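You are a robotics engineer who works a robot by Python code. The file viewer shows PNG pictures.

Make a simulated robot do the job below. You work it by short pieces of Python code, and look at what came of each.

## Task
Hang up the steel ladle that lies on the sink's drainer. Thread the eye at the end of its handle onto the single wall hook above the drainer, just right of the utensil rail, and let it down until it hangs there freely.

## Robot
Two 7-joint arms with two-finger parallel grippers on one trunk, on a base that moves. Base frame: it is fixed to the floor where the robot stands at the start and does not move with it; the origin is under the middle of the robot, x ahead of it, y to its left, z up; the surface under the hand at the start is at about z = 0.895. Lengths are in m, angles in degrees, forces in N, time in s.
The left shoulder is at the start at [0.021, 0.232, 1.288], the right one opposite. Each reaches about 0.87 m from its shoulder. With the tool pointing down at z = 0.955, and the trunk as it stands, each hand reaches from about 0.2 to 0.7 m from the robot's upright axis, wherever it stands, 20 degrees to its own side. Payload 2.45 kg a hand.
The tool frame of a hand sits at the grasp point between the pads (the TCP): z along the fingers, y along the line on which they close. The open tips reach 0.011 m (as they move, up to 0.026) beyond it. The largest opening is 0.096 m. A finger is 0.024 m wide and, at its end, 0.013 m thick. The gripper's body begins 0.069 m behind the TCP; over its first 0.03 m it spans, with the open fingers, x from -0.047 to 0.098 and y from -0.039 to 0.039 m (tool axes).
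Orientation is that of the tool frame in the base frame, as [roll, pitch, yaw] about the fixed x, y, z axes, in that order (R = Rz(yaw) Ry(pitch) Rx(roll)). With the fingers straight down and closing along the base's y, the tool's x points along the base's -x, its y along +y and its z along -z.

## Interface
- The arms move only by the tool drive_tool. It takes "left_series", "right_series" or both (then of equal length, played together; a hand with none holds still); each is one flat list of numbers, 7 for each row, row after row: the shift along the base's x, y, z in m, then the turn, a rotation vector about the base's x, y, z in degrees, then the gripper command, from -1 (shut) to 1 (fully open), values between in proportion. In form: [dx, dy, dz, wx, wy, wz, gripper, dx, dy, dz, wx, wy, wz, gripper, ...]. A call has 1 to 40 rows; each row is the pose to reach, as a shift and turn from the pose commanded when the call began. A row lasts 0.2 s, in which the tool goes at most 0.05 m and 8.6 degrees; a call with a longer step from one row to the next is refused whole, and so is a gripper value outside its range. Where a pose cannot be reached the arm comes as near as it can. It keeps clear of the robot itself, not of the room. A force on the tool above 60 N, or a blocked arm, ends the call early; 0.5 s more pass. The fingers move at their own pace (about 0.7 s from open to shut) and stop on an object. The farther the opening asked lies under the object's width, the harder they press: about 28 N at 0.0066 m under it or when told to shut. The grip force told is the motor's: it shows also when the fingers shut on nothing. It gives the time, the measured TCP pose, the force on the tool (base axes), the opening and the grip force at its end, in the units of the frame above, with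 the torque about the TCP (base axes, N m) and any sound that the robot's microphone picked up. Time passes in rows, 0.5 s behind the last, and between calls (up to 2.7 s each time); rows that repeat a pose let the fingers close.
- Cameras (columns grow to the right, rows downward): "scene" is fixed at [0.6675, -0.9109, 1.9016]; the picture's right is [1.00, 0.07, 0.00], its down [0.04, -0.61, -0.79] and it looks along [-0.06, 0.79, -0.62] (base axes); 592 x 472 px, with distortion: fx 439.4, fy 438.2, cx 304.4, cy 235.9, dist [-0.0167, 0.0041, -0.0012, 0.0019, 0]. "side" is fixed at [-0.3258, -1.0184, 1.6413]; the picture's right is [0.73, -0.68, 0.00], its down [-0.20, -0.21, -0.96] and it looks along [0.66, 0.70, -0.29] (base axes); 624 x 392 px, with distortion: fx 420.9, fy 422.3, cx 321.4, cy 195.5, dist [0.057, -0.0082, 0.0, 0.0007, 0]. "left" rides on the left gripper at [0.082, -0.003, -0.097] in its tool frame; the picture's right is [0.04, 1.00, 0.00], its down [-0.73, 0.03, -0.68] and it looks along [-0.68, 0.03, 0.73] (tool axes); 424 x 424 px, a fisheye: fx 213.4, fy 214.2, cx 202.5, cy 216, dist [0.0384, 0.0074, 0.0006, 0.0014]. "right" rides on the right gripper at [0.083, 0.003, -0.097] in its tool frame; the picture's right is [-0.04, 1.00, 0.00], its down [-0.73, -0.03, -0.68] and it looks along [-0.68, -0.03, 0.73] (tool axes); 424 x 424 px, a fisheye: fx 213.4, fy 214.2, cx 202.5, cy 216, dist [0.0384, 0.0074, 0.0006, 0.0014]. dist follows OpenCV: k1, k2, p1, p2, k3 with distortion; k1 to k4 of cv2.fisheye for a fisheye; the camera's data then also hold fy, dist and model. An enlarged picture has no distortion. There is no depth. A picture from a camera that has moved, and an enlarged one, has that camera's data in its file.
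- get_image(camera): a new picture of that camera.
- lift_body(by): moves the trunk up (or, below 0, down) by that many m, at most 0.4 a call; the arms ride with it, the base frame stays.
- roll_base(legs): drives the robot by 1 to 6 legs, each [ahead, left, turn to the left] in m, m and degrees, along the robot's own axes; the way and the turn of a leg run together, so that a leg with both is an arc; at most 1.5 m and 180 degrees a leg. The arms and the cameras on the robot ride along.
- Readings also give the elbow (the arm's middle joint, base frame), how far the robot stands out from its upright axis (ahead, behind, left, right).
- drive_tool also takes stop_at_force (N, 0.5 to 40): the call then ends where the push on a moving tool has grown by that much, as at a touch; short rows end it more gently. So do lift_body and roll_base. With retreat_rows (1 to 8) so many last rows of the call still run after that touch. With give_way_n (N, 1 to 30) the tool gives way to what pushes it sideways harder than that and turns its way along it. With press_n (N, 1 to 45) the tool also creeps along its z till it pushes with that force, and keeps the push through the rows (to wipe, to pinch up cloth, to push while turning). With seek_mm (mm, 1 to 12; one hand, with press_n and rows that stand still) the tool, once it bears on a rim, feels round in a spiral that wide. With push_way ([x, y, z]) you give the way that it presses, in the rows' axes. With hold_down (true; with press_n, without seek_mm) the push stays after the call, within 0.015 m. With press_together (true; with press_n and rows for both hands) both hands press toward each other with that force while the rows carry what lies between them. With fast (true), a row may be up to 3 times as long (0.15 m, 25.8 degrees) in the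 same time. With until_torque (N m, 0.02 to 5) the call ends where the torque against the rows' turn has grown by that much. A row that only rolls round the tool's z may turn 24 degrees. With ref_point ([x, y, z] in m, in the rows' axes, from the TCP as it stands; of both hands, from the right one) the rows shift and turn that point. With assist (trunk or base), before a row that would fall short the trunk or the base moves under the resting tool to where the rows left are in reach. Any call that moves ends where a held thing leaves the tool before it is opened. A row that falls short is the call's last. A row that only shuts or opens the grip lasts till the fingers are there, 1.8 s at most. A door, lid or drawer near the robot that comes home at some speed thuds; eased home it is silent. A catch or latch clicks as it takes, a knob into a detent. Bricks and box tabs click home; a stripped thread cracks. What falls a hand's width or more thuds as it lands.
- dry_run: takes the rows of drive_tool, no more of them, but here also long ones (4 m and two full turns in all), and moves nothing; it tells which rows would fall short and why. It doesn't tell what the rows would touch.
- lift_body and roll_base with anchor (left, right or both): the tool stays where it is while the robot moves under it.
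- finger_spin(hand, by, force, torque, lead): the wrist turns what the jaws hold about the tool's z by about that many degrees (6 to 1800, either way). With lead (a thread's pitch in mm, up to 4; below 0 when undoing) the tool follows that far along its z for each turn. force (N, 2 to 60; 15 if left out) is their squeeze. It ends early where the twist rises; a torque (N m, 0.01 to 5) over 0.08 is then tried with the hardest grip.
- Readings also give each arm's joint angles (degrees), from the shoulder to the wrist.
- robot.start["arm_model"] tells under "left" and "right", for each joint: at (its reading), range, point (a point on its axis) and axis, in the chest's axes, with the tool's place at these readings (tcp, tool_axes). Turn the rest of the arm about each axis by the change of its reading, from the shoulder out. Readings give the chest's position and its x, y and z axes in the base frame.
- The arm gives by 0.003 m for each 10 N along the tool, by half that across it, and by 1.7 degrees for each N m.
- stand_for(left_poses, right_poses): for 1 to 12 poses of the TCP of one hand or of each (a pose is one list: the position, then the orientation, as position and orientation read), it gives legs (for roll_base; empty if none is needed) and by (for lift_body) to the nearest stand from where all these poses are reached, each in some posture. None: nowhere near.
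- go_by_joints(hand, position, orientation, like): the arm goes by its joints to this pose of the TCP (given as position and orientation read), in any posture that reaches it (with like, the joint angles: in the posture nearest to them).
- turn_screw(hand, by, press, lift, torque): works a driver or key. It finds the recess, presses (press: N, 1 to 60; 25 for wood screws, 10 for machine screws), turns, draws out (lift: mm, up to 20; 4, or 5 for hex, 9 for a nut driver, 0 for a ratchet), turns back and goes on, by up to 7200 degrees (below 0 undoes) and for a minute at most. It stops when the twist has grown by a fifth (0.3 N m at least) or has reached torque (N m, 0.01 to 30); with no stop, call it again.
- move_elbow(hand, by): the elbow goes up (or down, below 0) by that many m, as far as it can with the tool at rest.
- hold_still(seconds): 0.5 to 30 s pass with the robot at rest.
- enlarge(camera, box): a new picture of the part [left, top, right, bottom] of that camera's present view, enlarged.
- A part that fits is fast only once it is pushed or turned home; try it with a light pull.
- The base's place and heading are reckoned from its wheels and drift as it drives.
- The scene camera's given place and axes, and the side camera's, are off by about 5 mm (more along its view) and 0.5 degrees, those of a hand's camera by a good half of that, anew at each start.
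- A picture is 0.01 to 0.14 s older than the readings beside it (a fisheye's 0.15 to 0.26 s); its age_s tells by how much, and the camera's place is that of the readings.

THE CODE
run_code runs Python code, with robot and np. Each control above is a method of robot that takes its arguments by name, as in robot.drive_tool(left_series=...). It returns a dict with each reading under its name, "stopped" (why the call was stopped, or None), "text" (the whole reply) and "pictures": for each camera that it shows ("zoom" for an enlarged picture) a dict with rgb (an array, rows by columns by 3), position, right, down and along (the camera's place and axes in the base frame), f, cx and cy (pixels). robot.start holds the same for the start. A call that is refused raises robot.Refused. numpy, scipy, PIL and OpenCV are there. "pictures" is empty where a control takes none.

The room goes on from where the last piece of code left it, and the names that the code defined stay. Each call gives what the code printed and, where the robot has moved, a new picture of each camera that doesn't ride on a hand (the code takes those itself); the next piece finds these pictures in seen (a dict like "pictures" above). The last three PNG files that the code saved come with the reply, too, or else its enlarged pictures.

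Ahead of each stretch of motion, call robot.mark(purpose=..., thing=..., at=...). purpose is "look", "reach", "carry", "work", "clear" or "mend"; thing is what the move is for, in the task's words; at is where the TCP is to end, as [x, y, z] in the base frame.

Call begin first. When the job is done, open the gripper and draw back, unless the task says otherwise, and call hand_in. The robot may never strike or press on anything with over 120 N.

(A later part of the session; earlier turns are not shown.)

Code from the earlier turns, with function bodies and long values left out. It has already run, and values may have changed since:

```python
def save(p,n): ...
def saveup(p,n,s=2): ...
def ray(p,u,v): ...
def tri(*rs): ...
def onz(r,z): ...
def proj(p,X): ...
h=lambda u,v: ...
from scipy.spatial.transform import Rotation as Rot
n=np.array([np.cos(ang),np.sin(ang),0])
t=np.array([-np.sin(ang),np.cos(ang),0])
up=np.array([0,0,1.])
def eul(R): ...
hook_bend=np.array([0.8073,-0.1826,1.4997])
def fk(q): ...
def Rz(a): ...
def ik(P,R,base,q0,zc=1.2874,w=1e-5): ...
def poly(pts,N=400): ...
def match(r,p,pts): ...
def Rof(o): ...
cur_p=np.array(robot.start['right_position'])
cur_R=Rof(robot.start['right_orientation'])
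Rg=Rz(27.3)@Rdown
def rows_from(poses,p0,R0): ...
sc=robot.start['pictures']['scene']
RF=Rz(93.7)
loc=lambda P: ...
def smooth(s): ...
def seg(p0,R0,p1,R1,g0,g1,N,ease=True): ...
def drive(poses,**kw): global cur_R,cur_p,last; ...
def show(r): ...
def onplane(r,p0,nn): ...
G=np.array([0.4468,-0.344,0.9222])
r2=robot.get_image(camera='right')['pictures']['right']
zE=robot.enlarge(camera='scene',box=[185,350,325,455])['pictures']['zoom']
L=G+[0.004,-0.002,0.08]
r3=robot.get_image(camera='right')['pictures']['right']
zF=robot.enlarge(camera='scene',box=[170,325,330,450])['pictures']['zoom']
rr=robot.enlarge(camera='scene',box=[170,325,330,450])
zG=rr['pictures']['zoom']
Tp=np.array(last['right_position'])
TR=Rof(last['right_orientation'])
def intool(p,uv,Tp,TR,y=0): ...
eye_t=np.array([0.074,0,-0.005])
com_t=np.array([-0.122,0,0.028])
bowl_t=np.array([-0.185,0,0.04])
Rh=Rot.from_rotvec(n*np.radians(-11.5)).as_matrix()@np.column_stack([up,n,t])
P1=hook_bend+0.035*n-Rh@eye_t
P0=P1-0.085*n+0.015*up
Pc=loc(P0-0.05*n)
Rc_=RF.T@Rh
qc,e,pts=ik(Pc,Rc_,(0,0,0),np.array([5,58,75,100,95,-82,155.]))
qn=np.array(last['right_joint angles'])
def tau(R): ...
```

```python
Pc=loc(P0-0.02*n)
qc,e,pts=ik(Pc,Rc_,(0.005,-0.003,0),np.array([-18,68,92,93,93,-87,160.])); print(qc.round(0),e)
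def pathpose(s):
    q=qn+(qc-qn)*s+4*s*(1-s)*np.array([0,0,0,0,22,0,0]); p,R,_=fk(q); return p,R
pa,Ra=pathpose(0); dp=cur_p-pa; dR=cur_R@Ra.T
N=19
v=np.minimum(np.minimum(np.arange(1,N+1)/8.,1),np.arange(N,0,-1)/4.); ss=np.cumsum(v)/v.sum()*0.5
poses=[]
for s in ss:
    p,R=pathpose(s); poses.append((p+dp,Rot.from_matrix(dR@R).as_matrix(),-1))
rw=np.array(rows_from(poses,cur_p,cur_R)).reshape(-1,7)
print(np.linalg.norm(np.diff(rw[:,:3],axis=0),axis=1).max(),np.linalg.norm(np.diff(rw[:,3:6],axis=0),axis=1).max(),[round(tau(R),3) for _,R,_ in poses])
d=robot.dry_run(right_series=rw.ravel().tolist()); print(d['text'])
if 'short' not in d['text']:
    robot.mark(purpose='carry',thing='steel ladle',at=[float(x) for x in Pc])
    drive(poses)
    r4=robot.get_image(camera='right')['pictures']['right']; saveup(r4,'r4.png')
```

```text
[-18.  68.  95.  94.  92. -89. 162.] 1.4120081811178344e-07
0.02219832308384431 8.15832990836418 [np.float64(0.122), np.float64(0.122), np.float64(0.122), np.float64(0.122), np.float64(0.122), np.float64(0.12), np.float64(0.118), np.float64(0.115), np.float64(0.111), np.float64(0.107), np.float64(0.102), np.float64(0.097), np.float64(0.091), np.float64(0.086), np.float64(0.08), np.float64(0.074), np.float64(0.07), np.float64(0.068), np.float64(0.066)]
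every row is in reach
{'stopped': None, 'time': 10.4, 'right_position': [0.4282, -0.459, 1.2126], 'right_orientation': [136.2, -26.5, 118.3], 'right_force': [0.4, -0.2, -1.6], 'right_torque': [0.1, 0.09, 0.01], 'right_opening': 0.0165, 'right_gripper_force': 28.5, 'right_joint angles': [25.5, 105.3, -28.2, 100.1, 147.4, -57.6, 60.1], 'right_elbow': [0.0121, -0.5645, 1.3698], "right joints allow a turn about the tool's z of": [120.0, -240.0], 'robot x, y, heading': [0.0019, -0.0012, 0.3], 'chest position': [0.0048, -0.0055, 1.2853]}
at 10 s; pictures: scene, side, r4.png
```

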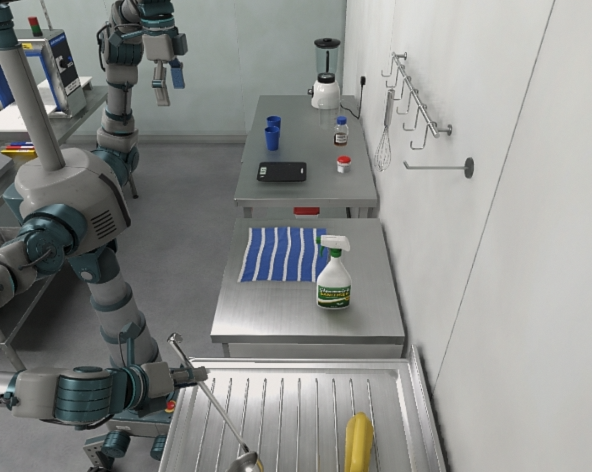

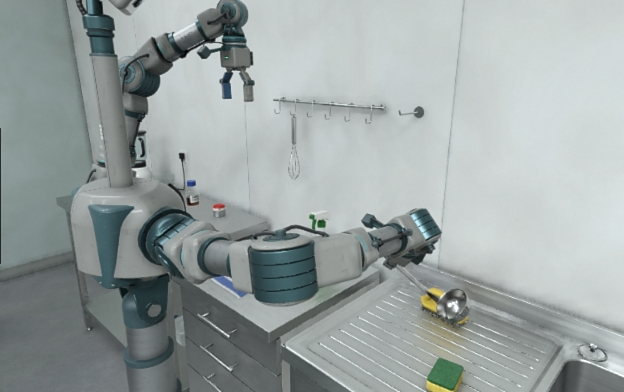

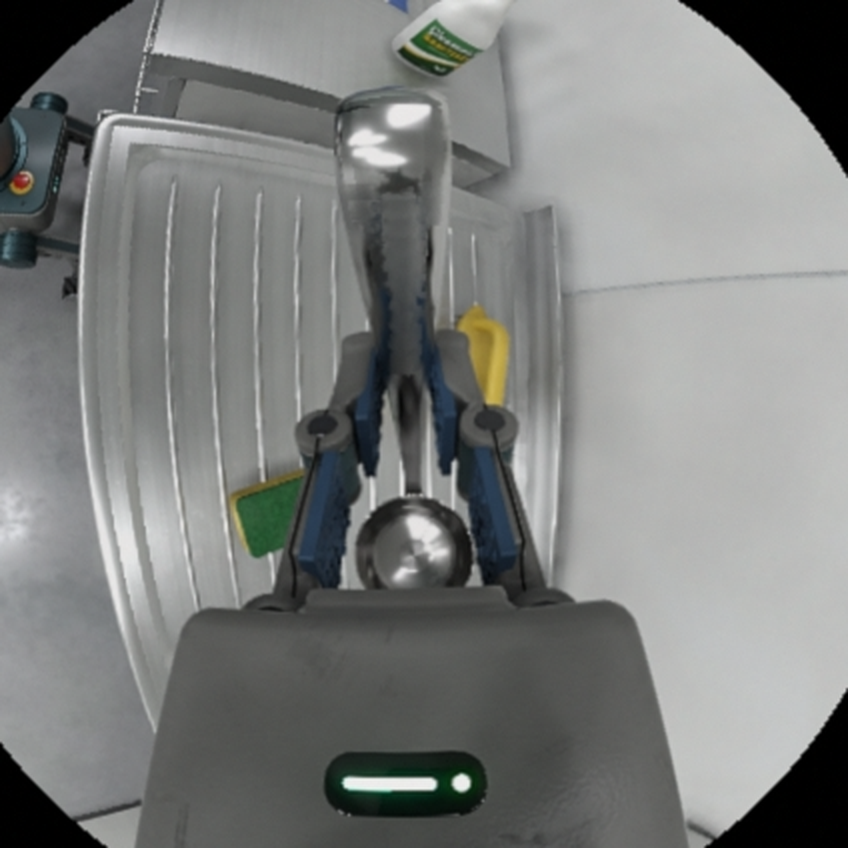

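```python
Tp=np.array(last['right_position']);TR=Rof(last['right_orientation'])
zH=robot.enlarge(camera='scene',box=[140,320,300,472])['pictures']['zoom']; saveup(zH,'zH.png')
zI=robot.enlarge(camera='scene',box=[150,325,230,390])['pictures']['zoom']; saveup(zI,'zI.png')
piv=np.array([0.009,0,0.0115])
for nm,im,uv,tp,tr in [('r3',r3,(414,519),np.array([0.4503,-0.346,1.0033]),Rof([-179.9,-0.1,-152.8])),('r4',r4,(413,495),Tp,TR),('r2',r2,(417,588),np.array([0.4447,-0.3452,0.9227]),Rof([-180,0.2,-152.7]))]:
    o,d=ray(im,*h(*uv)); o=tr.T@(o-tp)-piv; d=tr.T@d
    s=-(o@d)+np.sqrt((o@d)**2-o@o+0.1826**2); x=o+s*d; print(nm,x+piv,np.degrees(np.arctan2(x[2],-x[0])))
```

```text
r3 [-0.1611  0.0009  0.0779] 21.34061486557465
r4 [-0.1547 -0.0017  0.0924] 26.29510450960409
r2 [-0.1726  0.0016  0.0301] 5.859083259595927
at 10 s; pictures: zH.png, zI.png
```

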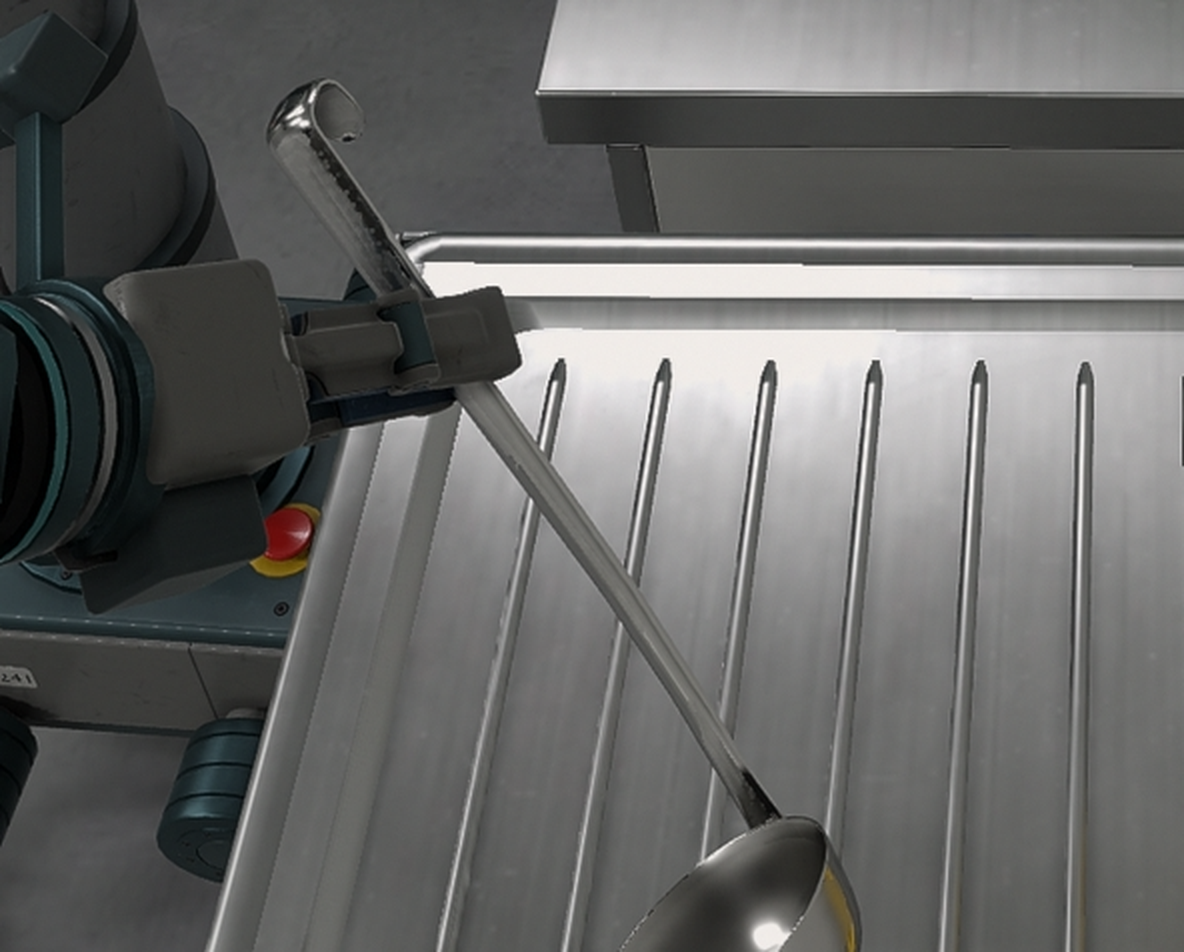

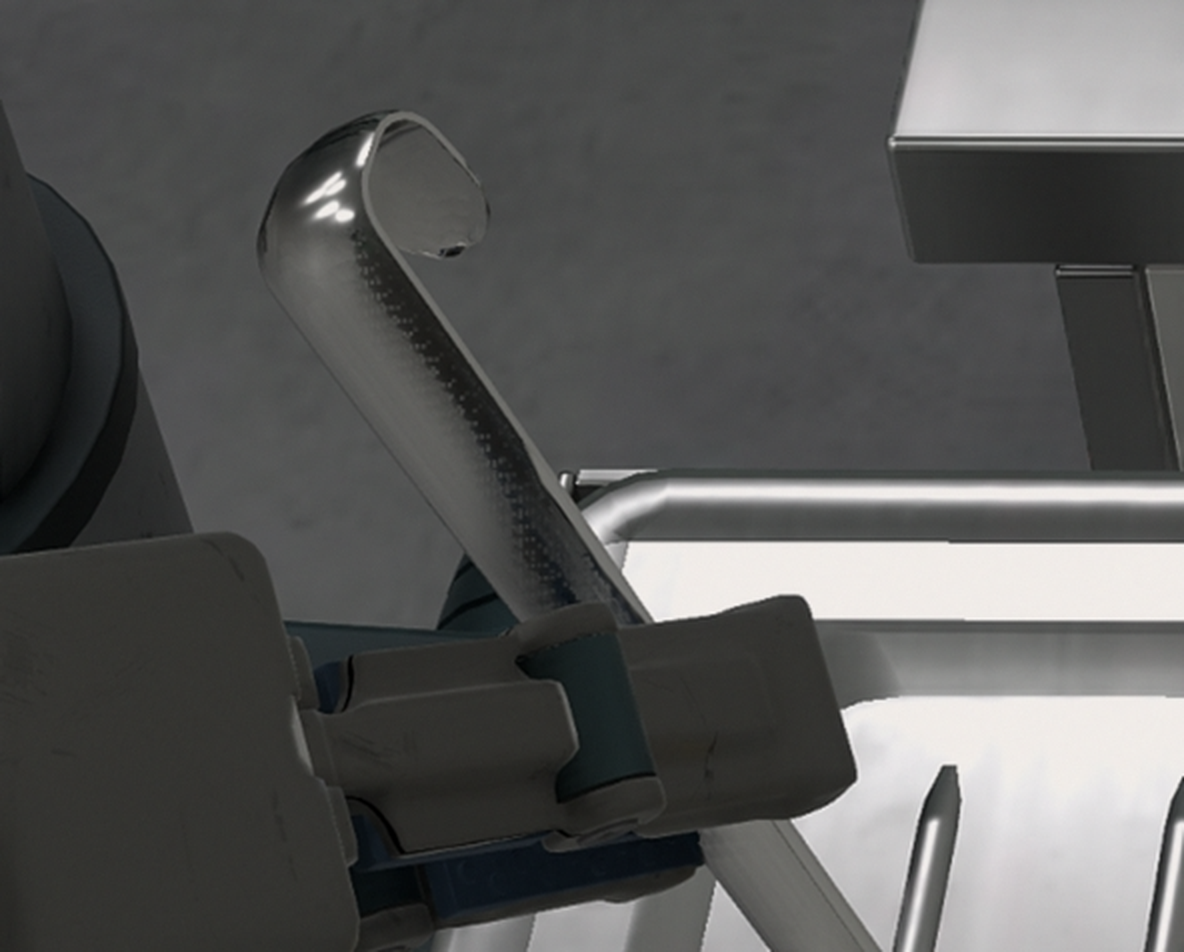

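```python
print(TR)
for uv in [(650,620),(590,530),(525,432),(400,255),(368,210),(365,175),(378,135),(395,114),(415,116),(450,145),(483,190),(490,212)]:
    print(uv,intool(zI,uv,Tp,TR,0.0105))
print('tip',intool(zI,(465,250),Tp,TR,0))
print('finger',intool(zI,(803,596),Tp,TR,0.0212),intool(zI,(857,778),Tp,TR,0.0212))
eye_t=np.array([0.073,0,-0.011])
Rh=Rot.from_rotvec(n*np.radians(-16)).as_matrix()@np.column_stack([up,n,t])
P1=hook_bend+0.035*n-Rh@eye_t; P0=P1-0.085*n+0.015*up
qn=np.array(last['right_joint angles'])
for ct in (-0.45,-0.55):
  cF=0.035*n+ct*t; Pc=loc(P0-0.02*n); Rc_=RF.T@Rh
  for seed in (qn,[-20,68,95,94,92,-89,162.],[-45,75,110,94,100,-75,160.],[60,130,-40,94,140,-55,130.],[90,130,-50,94,130,-55,135.],[-20,110,50,94,140,-55,135.]):
    qc,e,pts=ik(Pc,Rc_,(0,0,0),np.array(seed)); q1,e1,pts1=ik(loc(P1),Rc_,(0,0,0),qc); q2,e2,_=ik(loc(P1-0.07*t),Rc_,(0,0,0),q1)
    print(ct,qc.round(0),q1.round(0),q2.round(0),round(e+e1+e2,4),pts[3])
```

```text
[[-0.4243  0.7819  0.4567]
 [ 0.788   0.0703  0.6117]
 [ 0.4462  0.6194 -0.6459]]
(650, 620) [0.0123 0.0105 0.0026]
(590, 530) [ 0.0246  0.0105 -0.0032]
(525, 432) [ 0.038   0.0105 -0.0095]
(400, 255) [ 0.0623  0.0105 -0.0221]
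(368, 210) [ 0.0684  0.0105 -0.0253]
(365, 175) [ 0.073   0.0105 -0.0242]
(378, 135) [ 0.0782  0.0105 -0.0203]
(395, 114) [ 0.0809  0.0105 -0.0165]
(415, 116) [ 0.0805  0.0105 -0.0132]
(450, 145) [ 0.0764  0.0105 -0.0087]
(483, 190) [ 0.0701  0.0105 -0.0052]
(490, 212) [ 0.0671  0.0105 -0.005 ]
tip [ 0.0662  0.     -0.    ]
finger [0.0095 0.0212 0.0183] [-0.0142  0.0212  0.0185]
-0.45 [ 66. 140. -58.  91. 163. -51. 126.] [ 62. 125. -56.  62. 162. -65. 118.] [ 67. 130. -60.  60. 163. -72. 115.] 0.0 [-0.2025 -0.4691  1.4041]
-0.45 [ -20.   70.  103.   91.   92. -100.  162.] [ -21.   79.  105.   62.   86. -100.  140.] [ -19.   80.  118.   60.   77. -112.  137.] 0.0 [-0.0198 -0.5621  1.2079]
-0.45 [-46.  66. 117.  91. 102. -89. 160.] [-48.  76. 120.  62.  97. -93. 140.] [ -51.   75.  134.   60.   93. -103.  138.] 0.0 [-0.0737 -0.5548  1.2215]
-0.45 [ 75. 136. -55.  91. 150. -55. 136.] [ 71. 122. -53.  62. 149. -68. 124.] [ 75. 127. -55.  60. 151. -75. 121.] 0.0 [-0.1994 -0.4865  1.3661]
-0.45 [ 86. 130. -53.  91. 135. -61. 145.] [ 82. 117. -50.  62. 135. -72. 130.] [ 85. 123. -50.  60. 137. -79. 128.] 0.0 [-0.1848 -0.5069  1.3218]
-0.45 [-20.  70. 103.  91.  92. -99. 162.] [ -22.   79.  105.   62.   86. -100.  140.] [ -20.   80.  119.   60.   77. -112.  137.] 0.0 [-0.0206 -0.562   1.208 ]
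-0.55 [ 54. 131. -50.  89. 163. -41. 129.] [ 48. 117. -45.  59. 162. -57. 120.] [ 58. 123. -54.  62. 163. -62. 118.] 0.0 [-0.1407 -0.5028  1.4275]
-0.55 [-22.  74.  89.  89.  92. -83. 163.] [-22.  82.  88.  59.  95. -83. 141.] [-20.  79.  99.  62.  88. -95. 141.] 0.0 [-0.0078 -0.5674  1.2279]
-0.55 [-48.  73. 106.  89. 100. -75. 162.] [-47.  82. 106.  59. 101. -80. 141.] [-46.  78. 115.  62.  97. -89. 141.] 0.0 [-0.0432 -0.5659  1.2466]
-0.55 [ 64. 126. -49.  89. 147. -45. 140.] [ 59. 112. -42.  59. 146. -60. 127.] [ 68. 119. -51.  62. 149. -65. 125.] 0.0 [-0.139  -0.52    1.3889]
-0.55 [ 78. 119. -50.  89. 129. -52. 151.] [ 75. 106. -43.  59. 129. -66. 134.] [ 81. 114. -49.  62. 133. -70. 132.] 0.0 [-0.1245 -0.5395  1.3399]
-0.55 [-19.  74.  87.  89.  91. -84. 163.] [-19.  82.  85.  59.  94. -84. 141.] [-16.  79.  97.  62.  87. -96. 141.] 0.0 [-0.0037 -0.5674  1.2262]
at 10 s; pictures: none, as the robot has not moved
```

```python
cF=0.035*n-0.5*t; Pc=loc(P0-0.025*n); Rc_=RF.T@Rh
N=16
v=np.minimum(np.minimum(np.arange(1,N+1)/4.,1),np.arange(N,0,-1)/4.); ss=np.cumsum(v)/v.sum()
rv=Rot.from_matrix(Rc_@cur_R.T).as_rotvec(); print(np.degrees(np.linalg.norm(rv)))
poses=[(cur_p+(Pc-cur_p)*s+4*s*(1-s)*np.array([0.025,-0.012,0]),Rot.from_rotvec(rv*s).as_matrix()@cur_R,-1) for s in ss]
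rw=np.array(rows_from(poses,cur_p,cur_R)).reshape(-1,7)
print(np.linalg.norm(np.diff(rw[:,:3],axis=0),axis=1).max(),np.linalg.norm(np.diff(rw[:,3:6],axis=0),axis=1).max())
d=robot.dry_run(right_series=rows_from(poses+[(loc(P1+0.015*up),Rc_,-1),(loc(P1+0.015*n),Rc_,-1),(loc(P1-0.07*t),Rc_,-1)],cur_p,cur_R)); print(d['text'])
if 'short' not in d['text']:
    robot.mark(purpose='carry',thing='steel ladle',at=[float(x) for x in Pc])
    drive(poses)
    r5=robot.get_image(camera='right')['pictures']['right']; saveup(r5,'r5.png')
    print(last['text'])
```

```text
93.86930614383834
0.029557287477550494 7.22071585721836
every row is in reach
{'stopped': None, 'time': 14.0, 'right_position': [0.2564, -0.6835, 1.4416], 'right_orientation': [-179.9, -73.8, -0.1], 'right_force': [-0.4, 0.7, -1.7], 'right_torque': [0.0, 0.0, 0.02], 'right_opening': 0.0165, 'right_gripper_force': 27.8, 'right_joint angles': [74.4, 131.1, -51.6, 93.7, 142.7, -50.9, 143.0], 'right_elbow': [-0.1753, -0.5082, 1.364], "right joints allow a turn about the tool's z of": [40.0, -330.0], 'robot x, y, heading': [0.0019, -0.0012, 0.3], 'chest position': [0.0025, -0.0056, 1.287]}
time: 14.0
left_position: [0.3138, 0.0058, 1.5678]
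left_orientation: [179.9, -0.1, 180.0]
left_force: [-0.3, 0.0, -0.1]
left_torque: [0.0, -0.04, -0.02]
left_opening: 0.096
left_gripper_force: 0.0
left_joint angles: [165.0, 1.4, -123.0, 56.7, -14.9, 115.2, -130.5]
left_elbow: [0.1277, 0.2134, 1.6167]
right_position: [0.2564, -0.6835, 1.4416]
right_orientation: [-179.9, -73.8, -0.1]
right_force: [-0.4, 0.7, -1.7]
right_torque: [0.0, 0.0, 0.02]
right_opening: 0.0165
right_gripper_force: 27.8
right_joint angles: [74.4, 131.1, -51.6, 93.7, 142.7, -50.9, 143.0]
right_elbow: [-0.1753, -0.5082, 1.364]
right joints allow a turn about the tool's z of: [40.0, -330.0]
trunk travel left (down, up): [-0.455, 0.111]
robot x, y, heading: [0.0019, -0.0012, 0.3]
stands out: [0.368, 0.277, 0.297, 0.739]
chest position: [0.0025, -0.0056, 1.287]
chest axes: [[1.0, 0.0, -0.0072], [0.0, 1.0, 0.0037], [0.0072, -0.0037, 1.0]]
at 14 s; pictures: scene, side, r5.png
```

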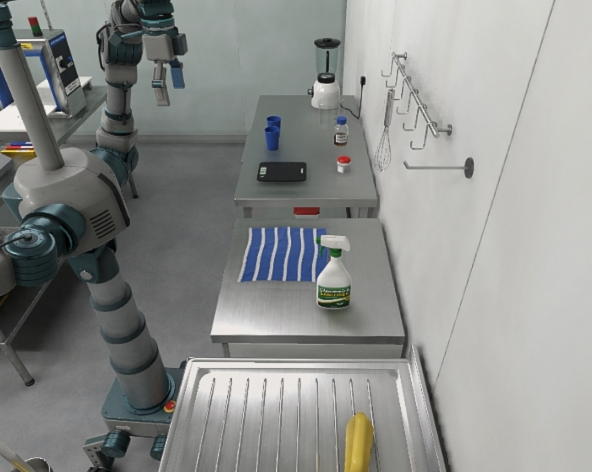

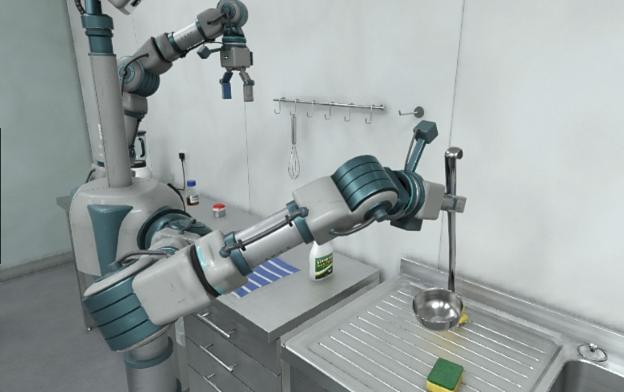

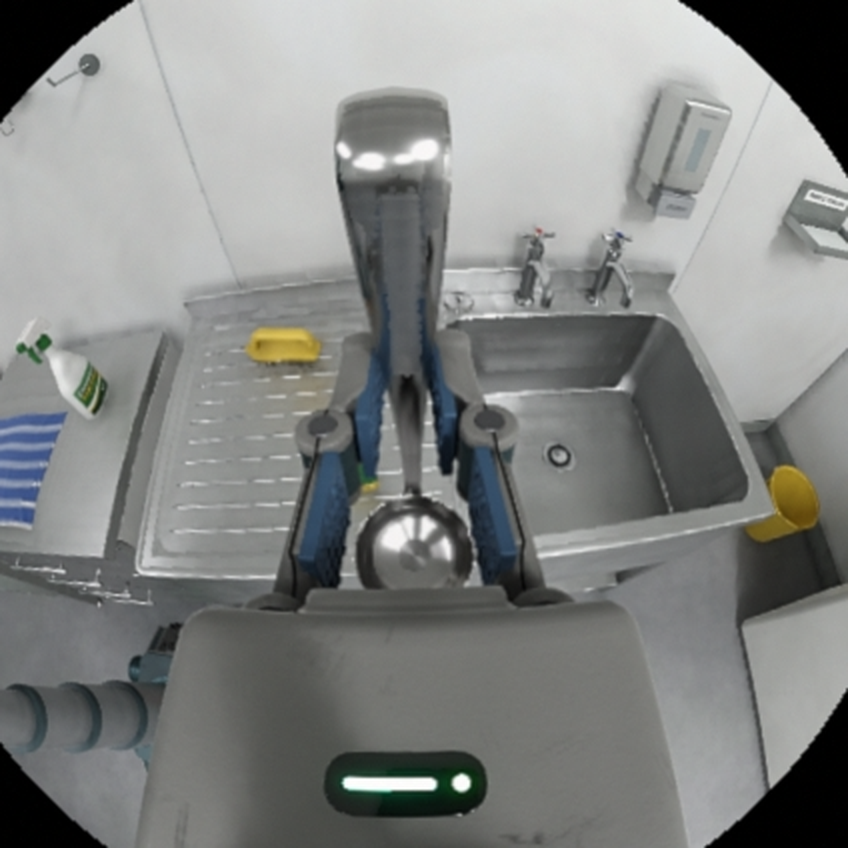

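```python
zJ=robot.enlarge(camera='scene',box=[0,372,130,472])['pictures']['zoom']; saveup(zJ,'zJ.png')
l1=robot.get_image(camera='left')['pictures']['left']; saveup(l1,'l1.png')
zK=robot.enlarge(camera='side',box=[400,135,510,220])['pictures']['zoom']; saveup(zK,'zK.png')
for uv in [(742,622),(768,785),(846,585)]:
    print([onz(ray(r5,*h(*uv)),z) for z in (0.0,0.1,0.85)])
for uv in [(37,458),(52,466),(0,445),(25,470),(28,383)]:
    print(uv,[onz(ray(sc,*uv),z) for z in (0.0,0.28,0.6,1.0)])
```

```text
[array([ 0.1898, -1.9753,  0.    ]), array([ 0.1895, -1.8921,  0.1   ]), array([ 0.1869, -1.2683,  0.85  ])]
[array([-0.4831, -1.9948,  0.    ]), array([-0.44  , -1.9104,  0.1   ]), array([-0.1166, -1.2771,  0.85  ])]
[array([ 0.2176, -2.6898,  0.    ]), array([ 0.2155, -2.5605,  0.1   ]), array([ 0.1995, -1.5906,  0.85  ])]
(37, 458) [array([-0.5437, -0.1163,  0.    ]), array([-0.3654, -0.2333,  0.28  ]), array([-0.1615, -0.367 ,  0.6   ]), array([ 0.0932, -0.5341,  1.    ])]
(52, 466) [array([-0.4615, -0.1433,  0.    ]), array([-0.2953, -0.2563,  0.28  ]), array([-0.1053, -0.3855,  0.6   ]), array([ 0.1322, -0.547 ,  1.    ])]
(0, 445) [array([-0.7384, -0.0753,  0.    ]), array([-0.5314, -0.1984,  0.28  ]), array([-0.2948, -0.339 ,  0.6   ]), array([ 0.0009, -0.5147,  1.    ])]
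(25, 470) [array([-0.5671, -0.1687, -0.    ]), array([-0.3853, -0.278 ,  0.28  ]), array([-0.1776, -0.4029,  0.6   ]), array([ 0.0821, -0.559 ,  1.    ])]
(28, 383) [array([-0.7901,  0.2343,  0.    ]), array([-0.5754,  0.0657,  0.28  ]), array([-0.3302, -0.127 ,  0.6   ]), array([-0.0236, -0.3679,  1.    ])]
at 14 s; pictures: zJ.png, l1.png, zK.png
```

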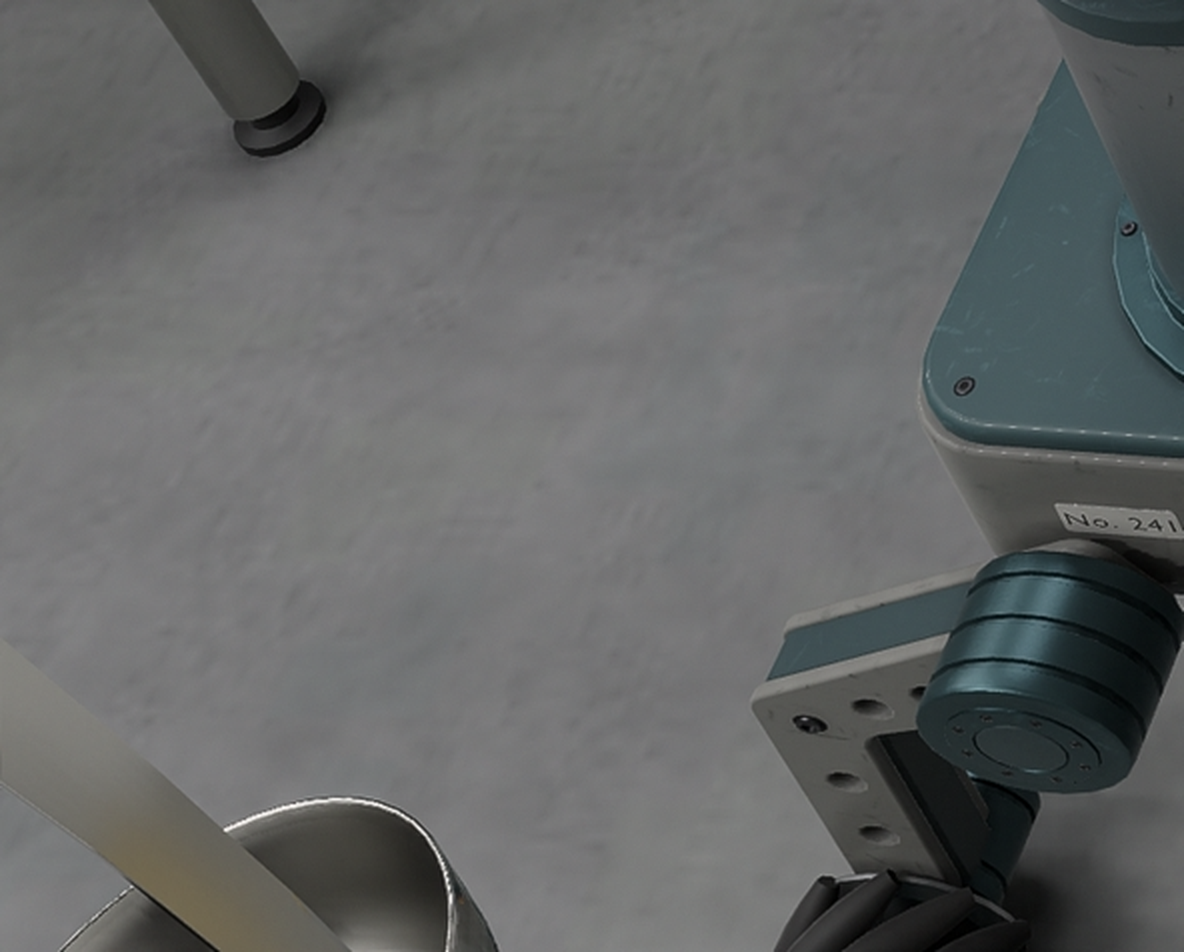

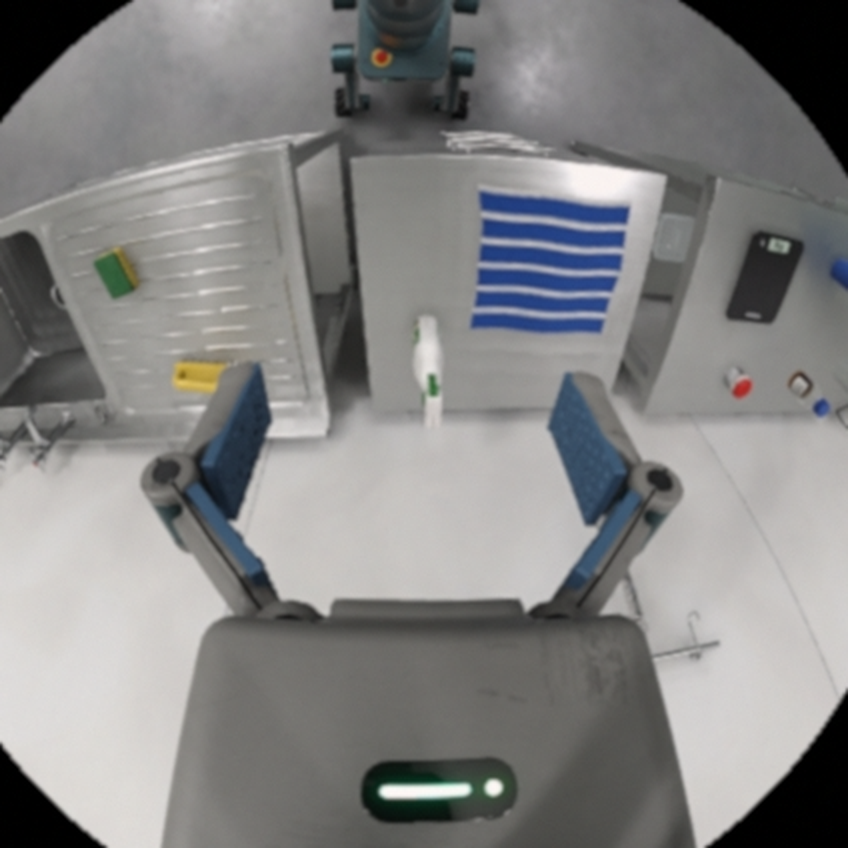

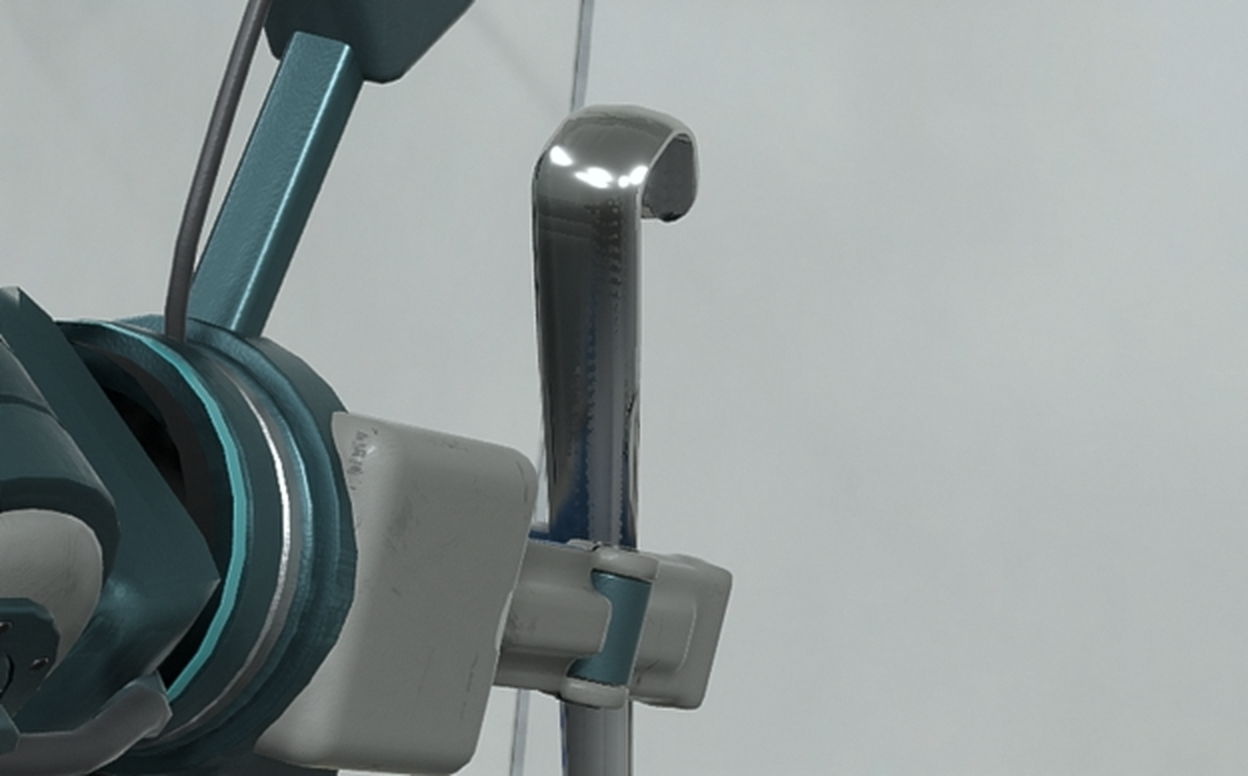

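```python
def arc(b0,b1):
    th=np.radians(b1[2]-b0[2]); d=Rz(-b0[2])@np.array([b1[0]-b0[0],b1[1]-b0[1],0])
    v=Rz(-np.degrees(th)/2)@d/np.sinc(th/2/np.pi); return np.array([v[0],v[1],np.degrees(th)])
def along(b0,leg,s):
    th=np.radians(leg[2])*s; d=Rz(b0[2]+np.degrees(th)/2)@np.array([leg[0],leg[1],0])*s*np.sinc(th/2/np.pi)
    return np.array([b0[0]+d[0],b0[1]+d[1],b0[2]+leg[2]*s])
b0=np.array(last['robot x, y, heading']); cF=0.025*n-0.5*t; bF=np.array([cF[0],cF[1],93.7])
leg=arc(b0,bF); print(leg)
tcp_l=Rz(-b0[2])@(cur_p-[b0[0],b0[1],0])
for s in np.linspace(0,1,9):
    b=along(b0,leg,s); c=np.array([b[0],b[1],0])
    print(b,round(max((c+Rz(b[2])@[x,y,0])@n for x in(-.275,.275) for y in (-.232,.21)),3),c+Rz(b[2])@tcp_l)
robot.mark(purpose='carry',thing='steel ladle',at=[float(x) for x in cF+RF@tcp_l])
last=robot.roll_base(legs=[(leg*0.8).tolist()]); print(last['text'])
```

```text
[-0.3641 -0.4243 93.4   ]
[ 0.0019 -0.0012  0.3   ] 0.289 [ 0.2561 -0.6838  1.4415]
[-0.0376 -0.0587 11.975 ] 0.264 [ 0.3495 -0.6758  1.4415]
[-0.0647 -0.123  23.65  ] 0.265 [ 0.4393 -0.649   1.4415]
[-0.0782 -0.1914 35.325 ] 0.265 [ 0.5218 -0.6045  1.4415]
[-0.0775 -0.2612 47.    ] 0.265 [ 0.5936 -0.5443  1.4415]
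[-0.0628 -0.3294 58.675 ] 0.264 [ 0.6518 -0.4709  1.4415]
[-0.0346 -0.3932 70.35  ] 0.262 [ 0.6939 -0.3871  1.4415]
[ 0.006 -0.45  82.025] 0.26 [ 0.7181 -0.2966  1.4415]
[ 0.0572 -0.4973 93.7   ] 0.257 [ 0.7236 -0.2031  1.4415]
time: 17.9
left_position: [0.0597, -0.1148, 1.569]
left_orientation: [180.0, -0.2, -106.2]
left_force: [0.4, 0.2, -0.1]
left_torque: [-0.03, 0.01, 0.02]
left_opening: 0.096
left_gripper_force: 0.1
left_joint angles: [165.1, 1.7, -123.0, 56.9, -15.0, 115.1, -130.6]
left_elbow: [-0.1917, -0.2354, 1.6152]
right_position: [0.7049, -0.3629, 1.4423]
right_orientation: [179.7, -73.8, 74.2]
right_force: [0.3, 0.2, -0.4]
right_torque: [-0.02, 0.01, -0.01]
right_opening: 0.0165
right_gripper_force: 27.6
right_joint angles: [74.2, 131.2, -51.4, 94.0, 142.7, -50.8, 143.2]
right_elbow: [0.4178, -0.727, 1.3609]
trunk travel left (down, up): [-0.455, 0.112]
robot x, y, heading: [-0.0238, -0.4159, 73.7]
stands out: [0.368, 0.297, 0.297, 0.737]
chest position: [-0.0153, -0.4163, 1.2876]
chest axes: [[0.2796, 0.9601, -0.0075], [-0.9601, 0.2796, 0.0035], [0.0055, 0.0062, 1.0]]
cut short: leg 1
at 18 s; pictures: scene, side
```

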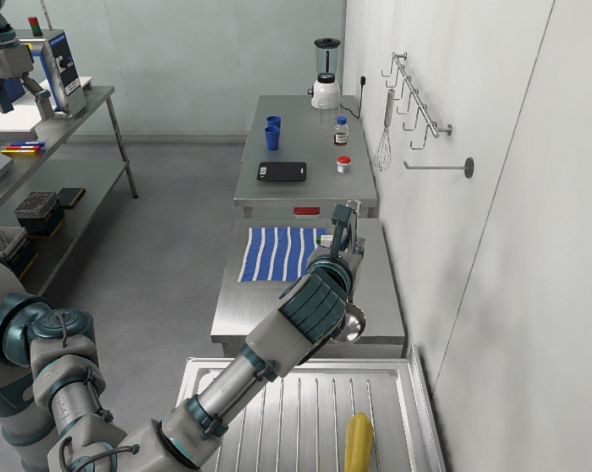

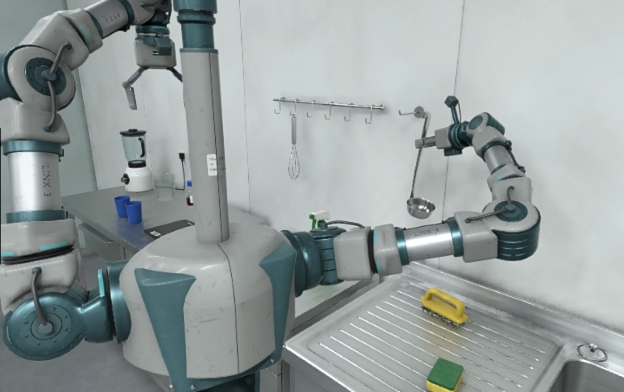

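```python
print({k:v for k,v in last.items() if k not in('text','pictures') and not k.startswith(('left','right'))})
l2=robot.get_image(camera='left')['pictures']['left']; saveup(l2,'l2.png')
r6=robot.get_image(camera='right')['pictures']['right']; saveup(r6,'r6.png')
zL=robot.enlarge(camera='scene',box=[315,185,415,260])['pictures']['zoom']
zM=robot.enlarge(camera='side',box=[380,92,484,157])['pictures']['zoom']
def stack(ps,name,s=2):
    W=max(p['rgb'].shape[1] for p in ps)
    im=np.vstack([np.pad(p['rgb'],((0,0),(0,W-p['rgb'].shape[1]),(0,0))) for p in ps]); saveup({'rgb':im},name,s)
stack([zL,zM],'zLM.png'); print(zL['rgb'].shape,zM['rgb'].shape)
```

```text
{'stopped': None, 'time': 17.9, 'trunk travel left (down, up)': [-0.455, 0.112], 'robot x, y, heading': [-0.0238, -0.4159, 73.7], 'stands out': [0.368, 0.297, 0.297, 0.737], 'chest position': [-0.0153, -0.4163, 1.2876], 'chest axes': [[0.2796, 0.9601, -0.0075], [-0.9601, 0.2796, 0.0035], [0.0055, 0.0062, 1.0]], 'cut short': 'leg 1'}
(476, 592, 3) (388, 624, 3)
at 18 s; pictures: l2.png, r6.png, zLM.png
```

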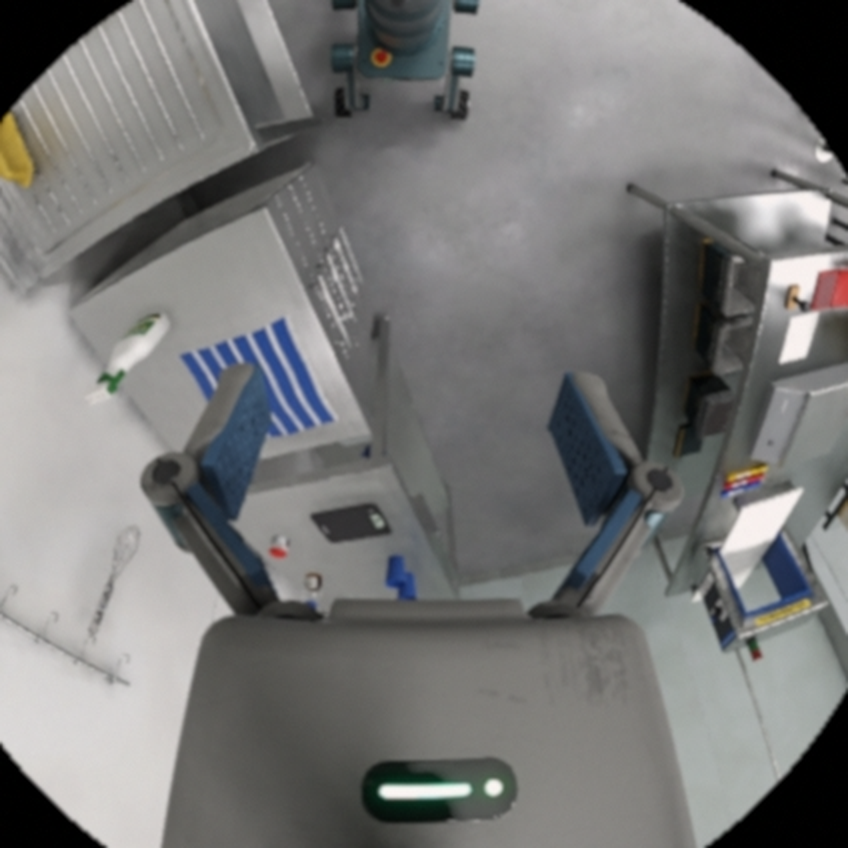

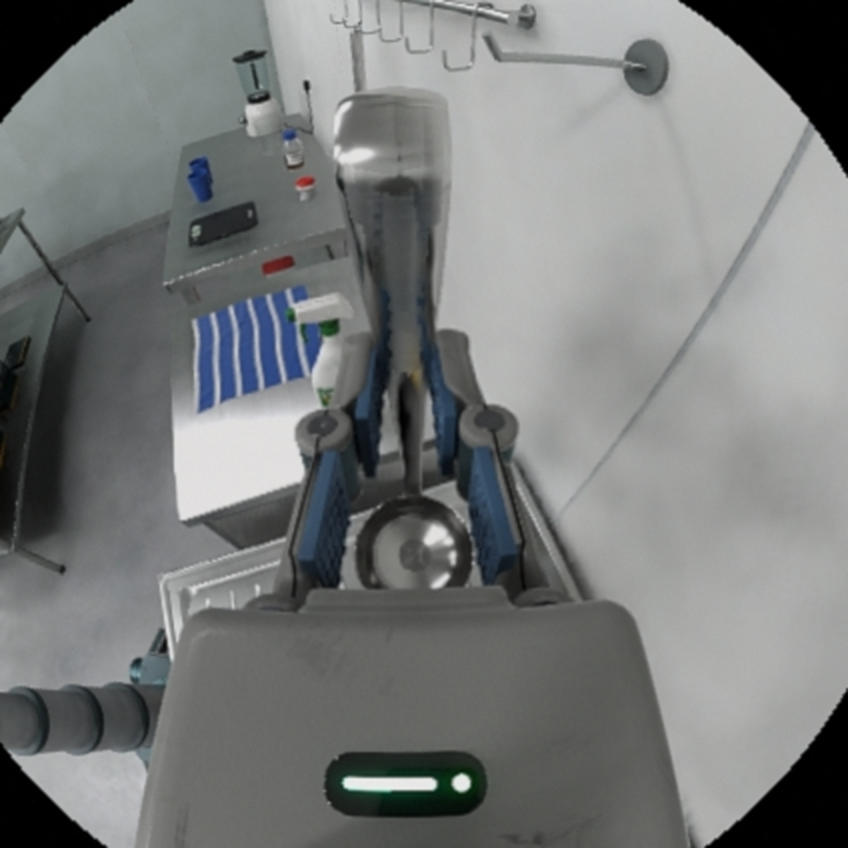

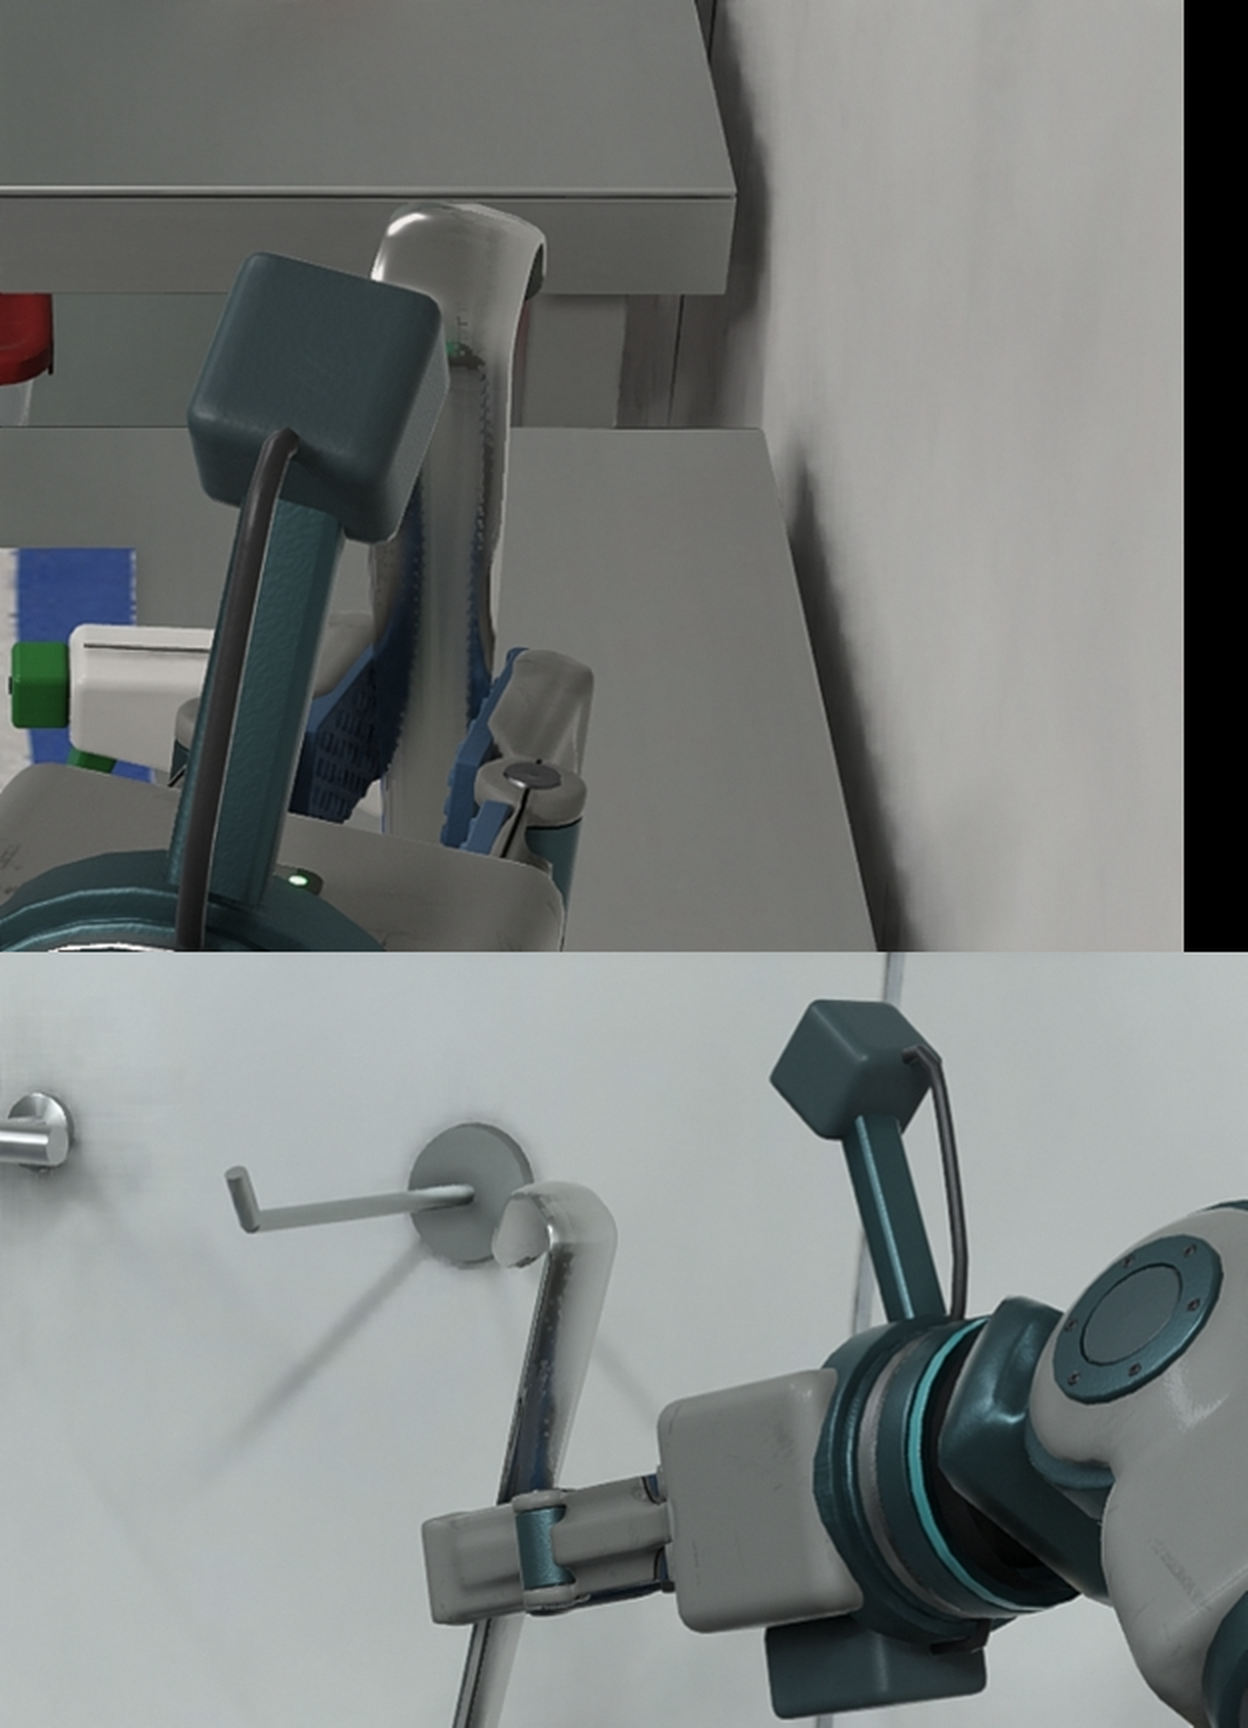

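```python
Tp=np.array(last['right_position']);TR=Rof(last['right_orientation'])
top,e=tri(ray(zL,*h(463,212)),ray(zM,*h(556,234))); print('eye top',top,e,'expected',Tp+TR@[0.0815,0,-0.017])
zN=robot.enlarge(camera='left',box=[90,0,210,90])['pictures']['zoom']; saveup(zN,'zN.png')
for nm,uv,z in [('leg',(314,120),0.0),('corner',(256,150),0.9),('edge',(172,10),0.9),('wheel',(336,112),0.07),('tableleg',(629,188),0)]:
    p=onz(ray(l2,*h(*uv)),z); print(nm,p,round(p@n,3),round(p@t,3))
print(proj(r6,[[0.7983,-0.1827,1.5136],hook_bend,[0.9177,-0.1759,1.5]])*2)
```

```text
eye top [ 0.7035 -0.344   1.5284] [0.0028933063021653327, 0.0028933063021649745] expected [ 0.7066 -0.3567  1.5253]
leg [ 0.3584 -0.2379  0.    ] 0.342 -0.261
corner [ 0.2965 -0.2005  0.9   ] 0.283 -0.219
edge [ 0.3485 -0.4865  0.9   ] 0.316 -0.508
wheel [ 0.265  -0.2394  0.07  ] 0.249 -0.256
tableleg [-0.7642  0.2397  0.    ] -0.747 0.289
[[467.4999  32.5516]
 [481.3846  56.1669]
 [625.5058  62.3721]]
at 18 s; pictures: zN.png
```

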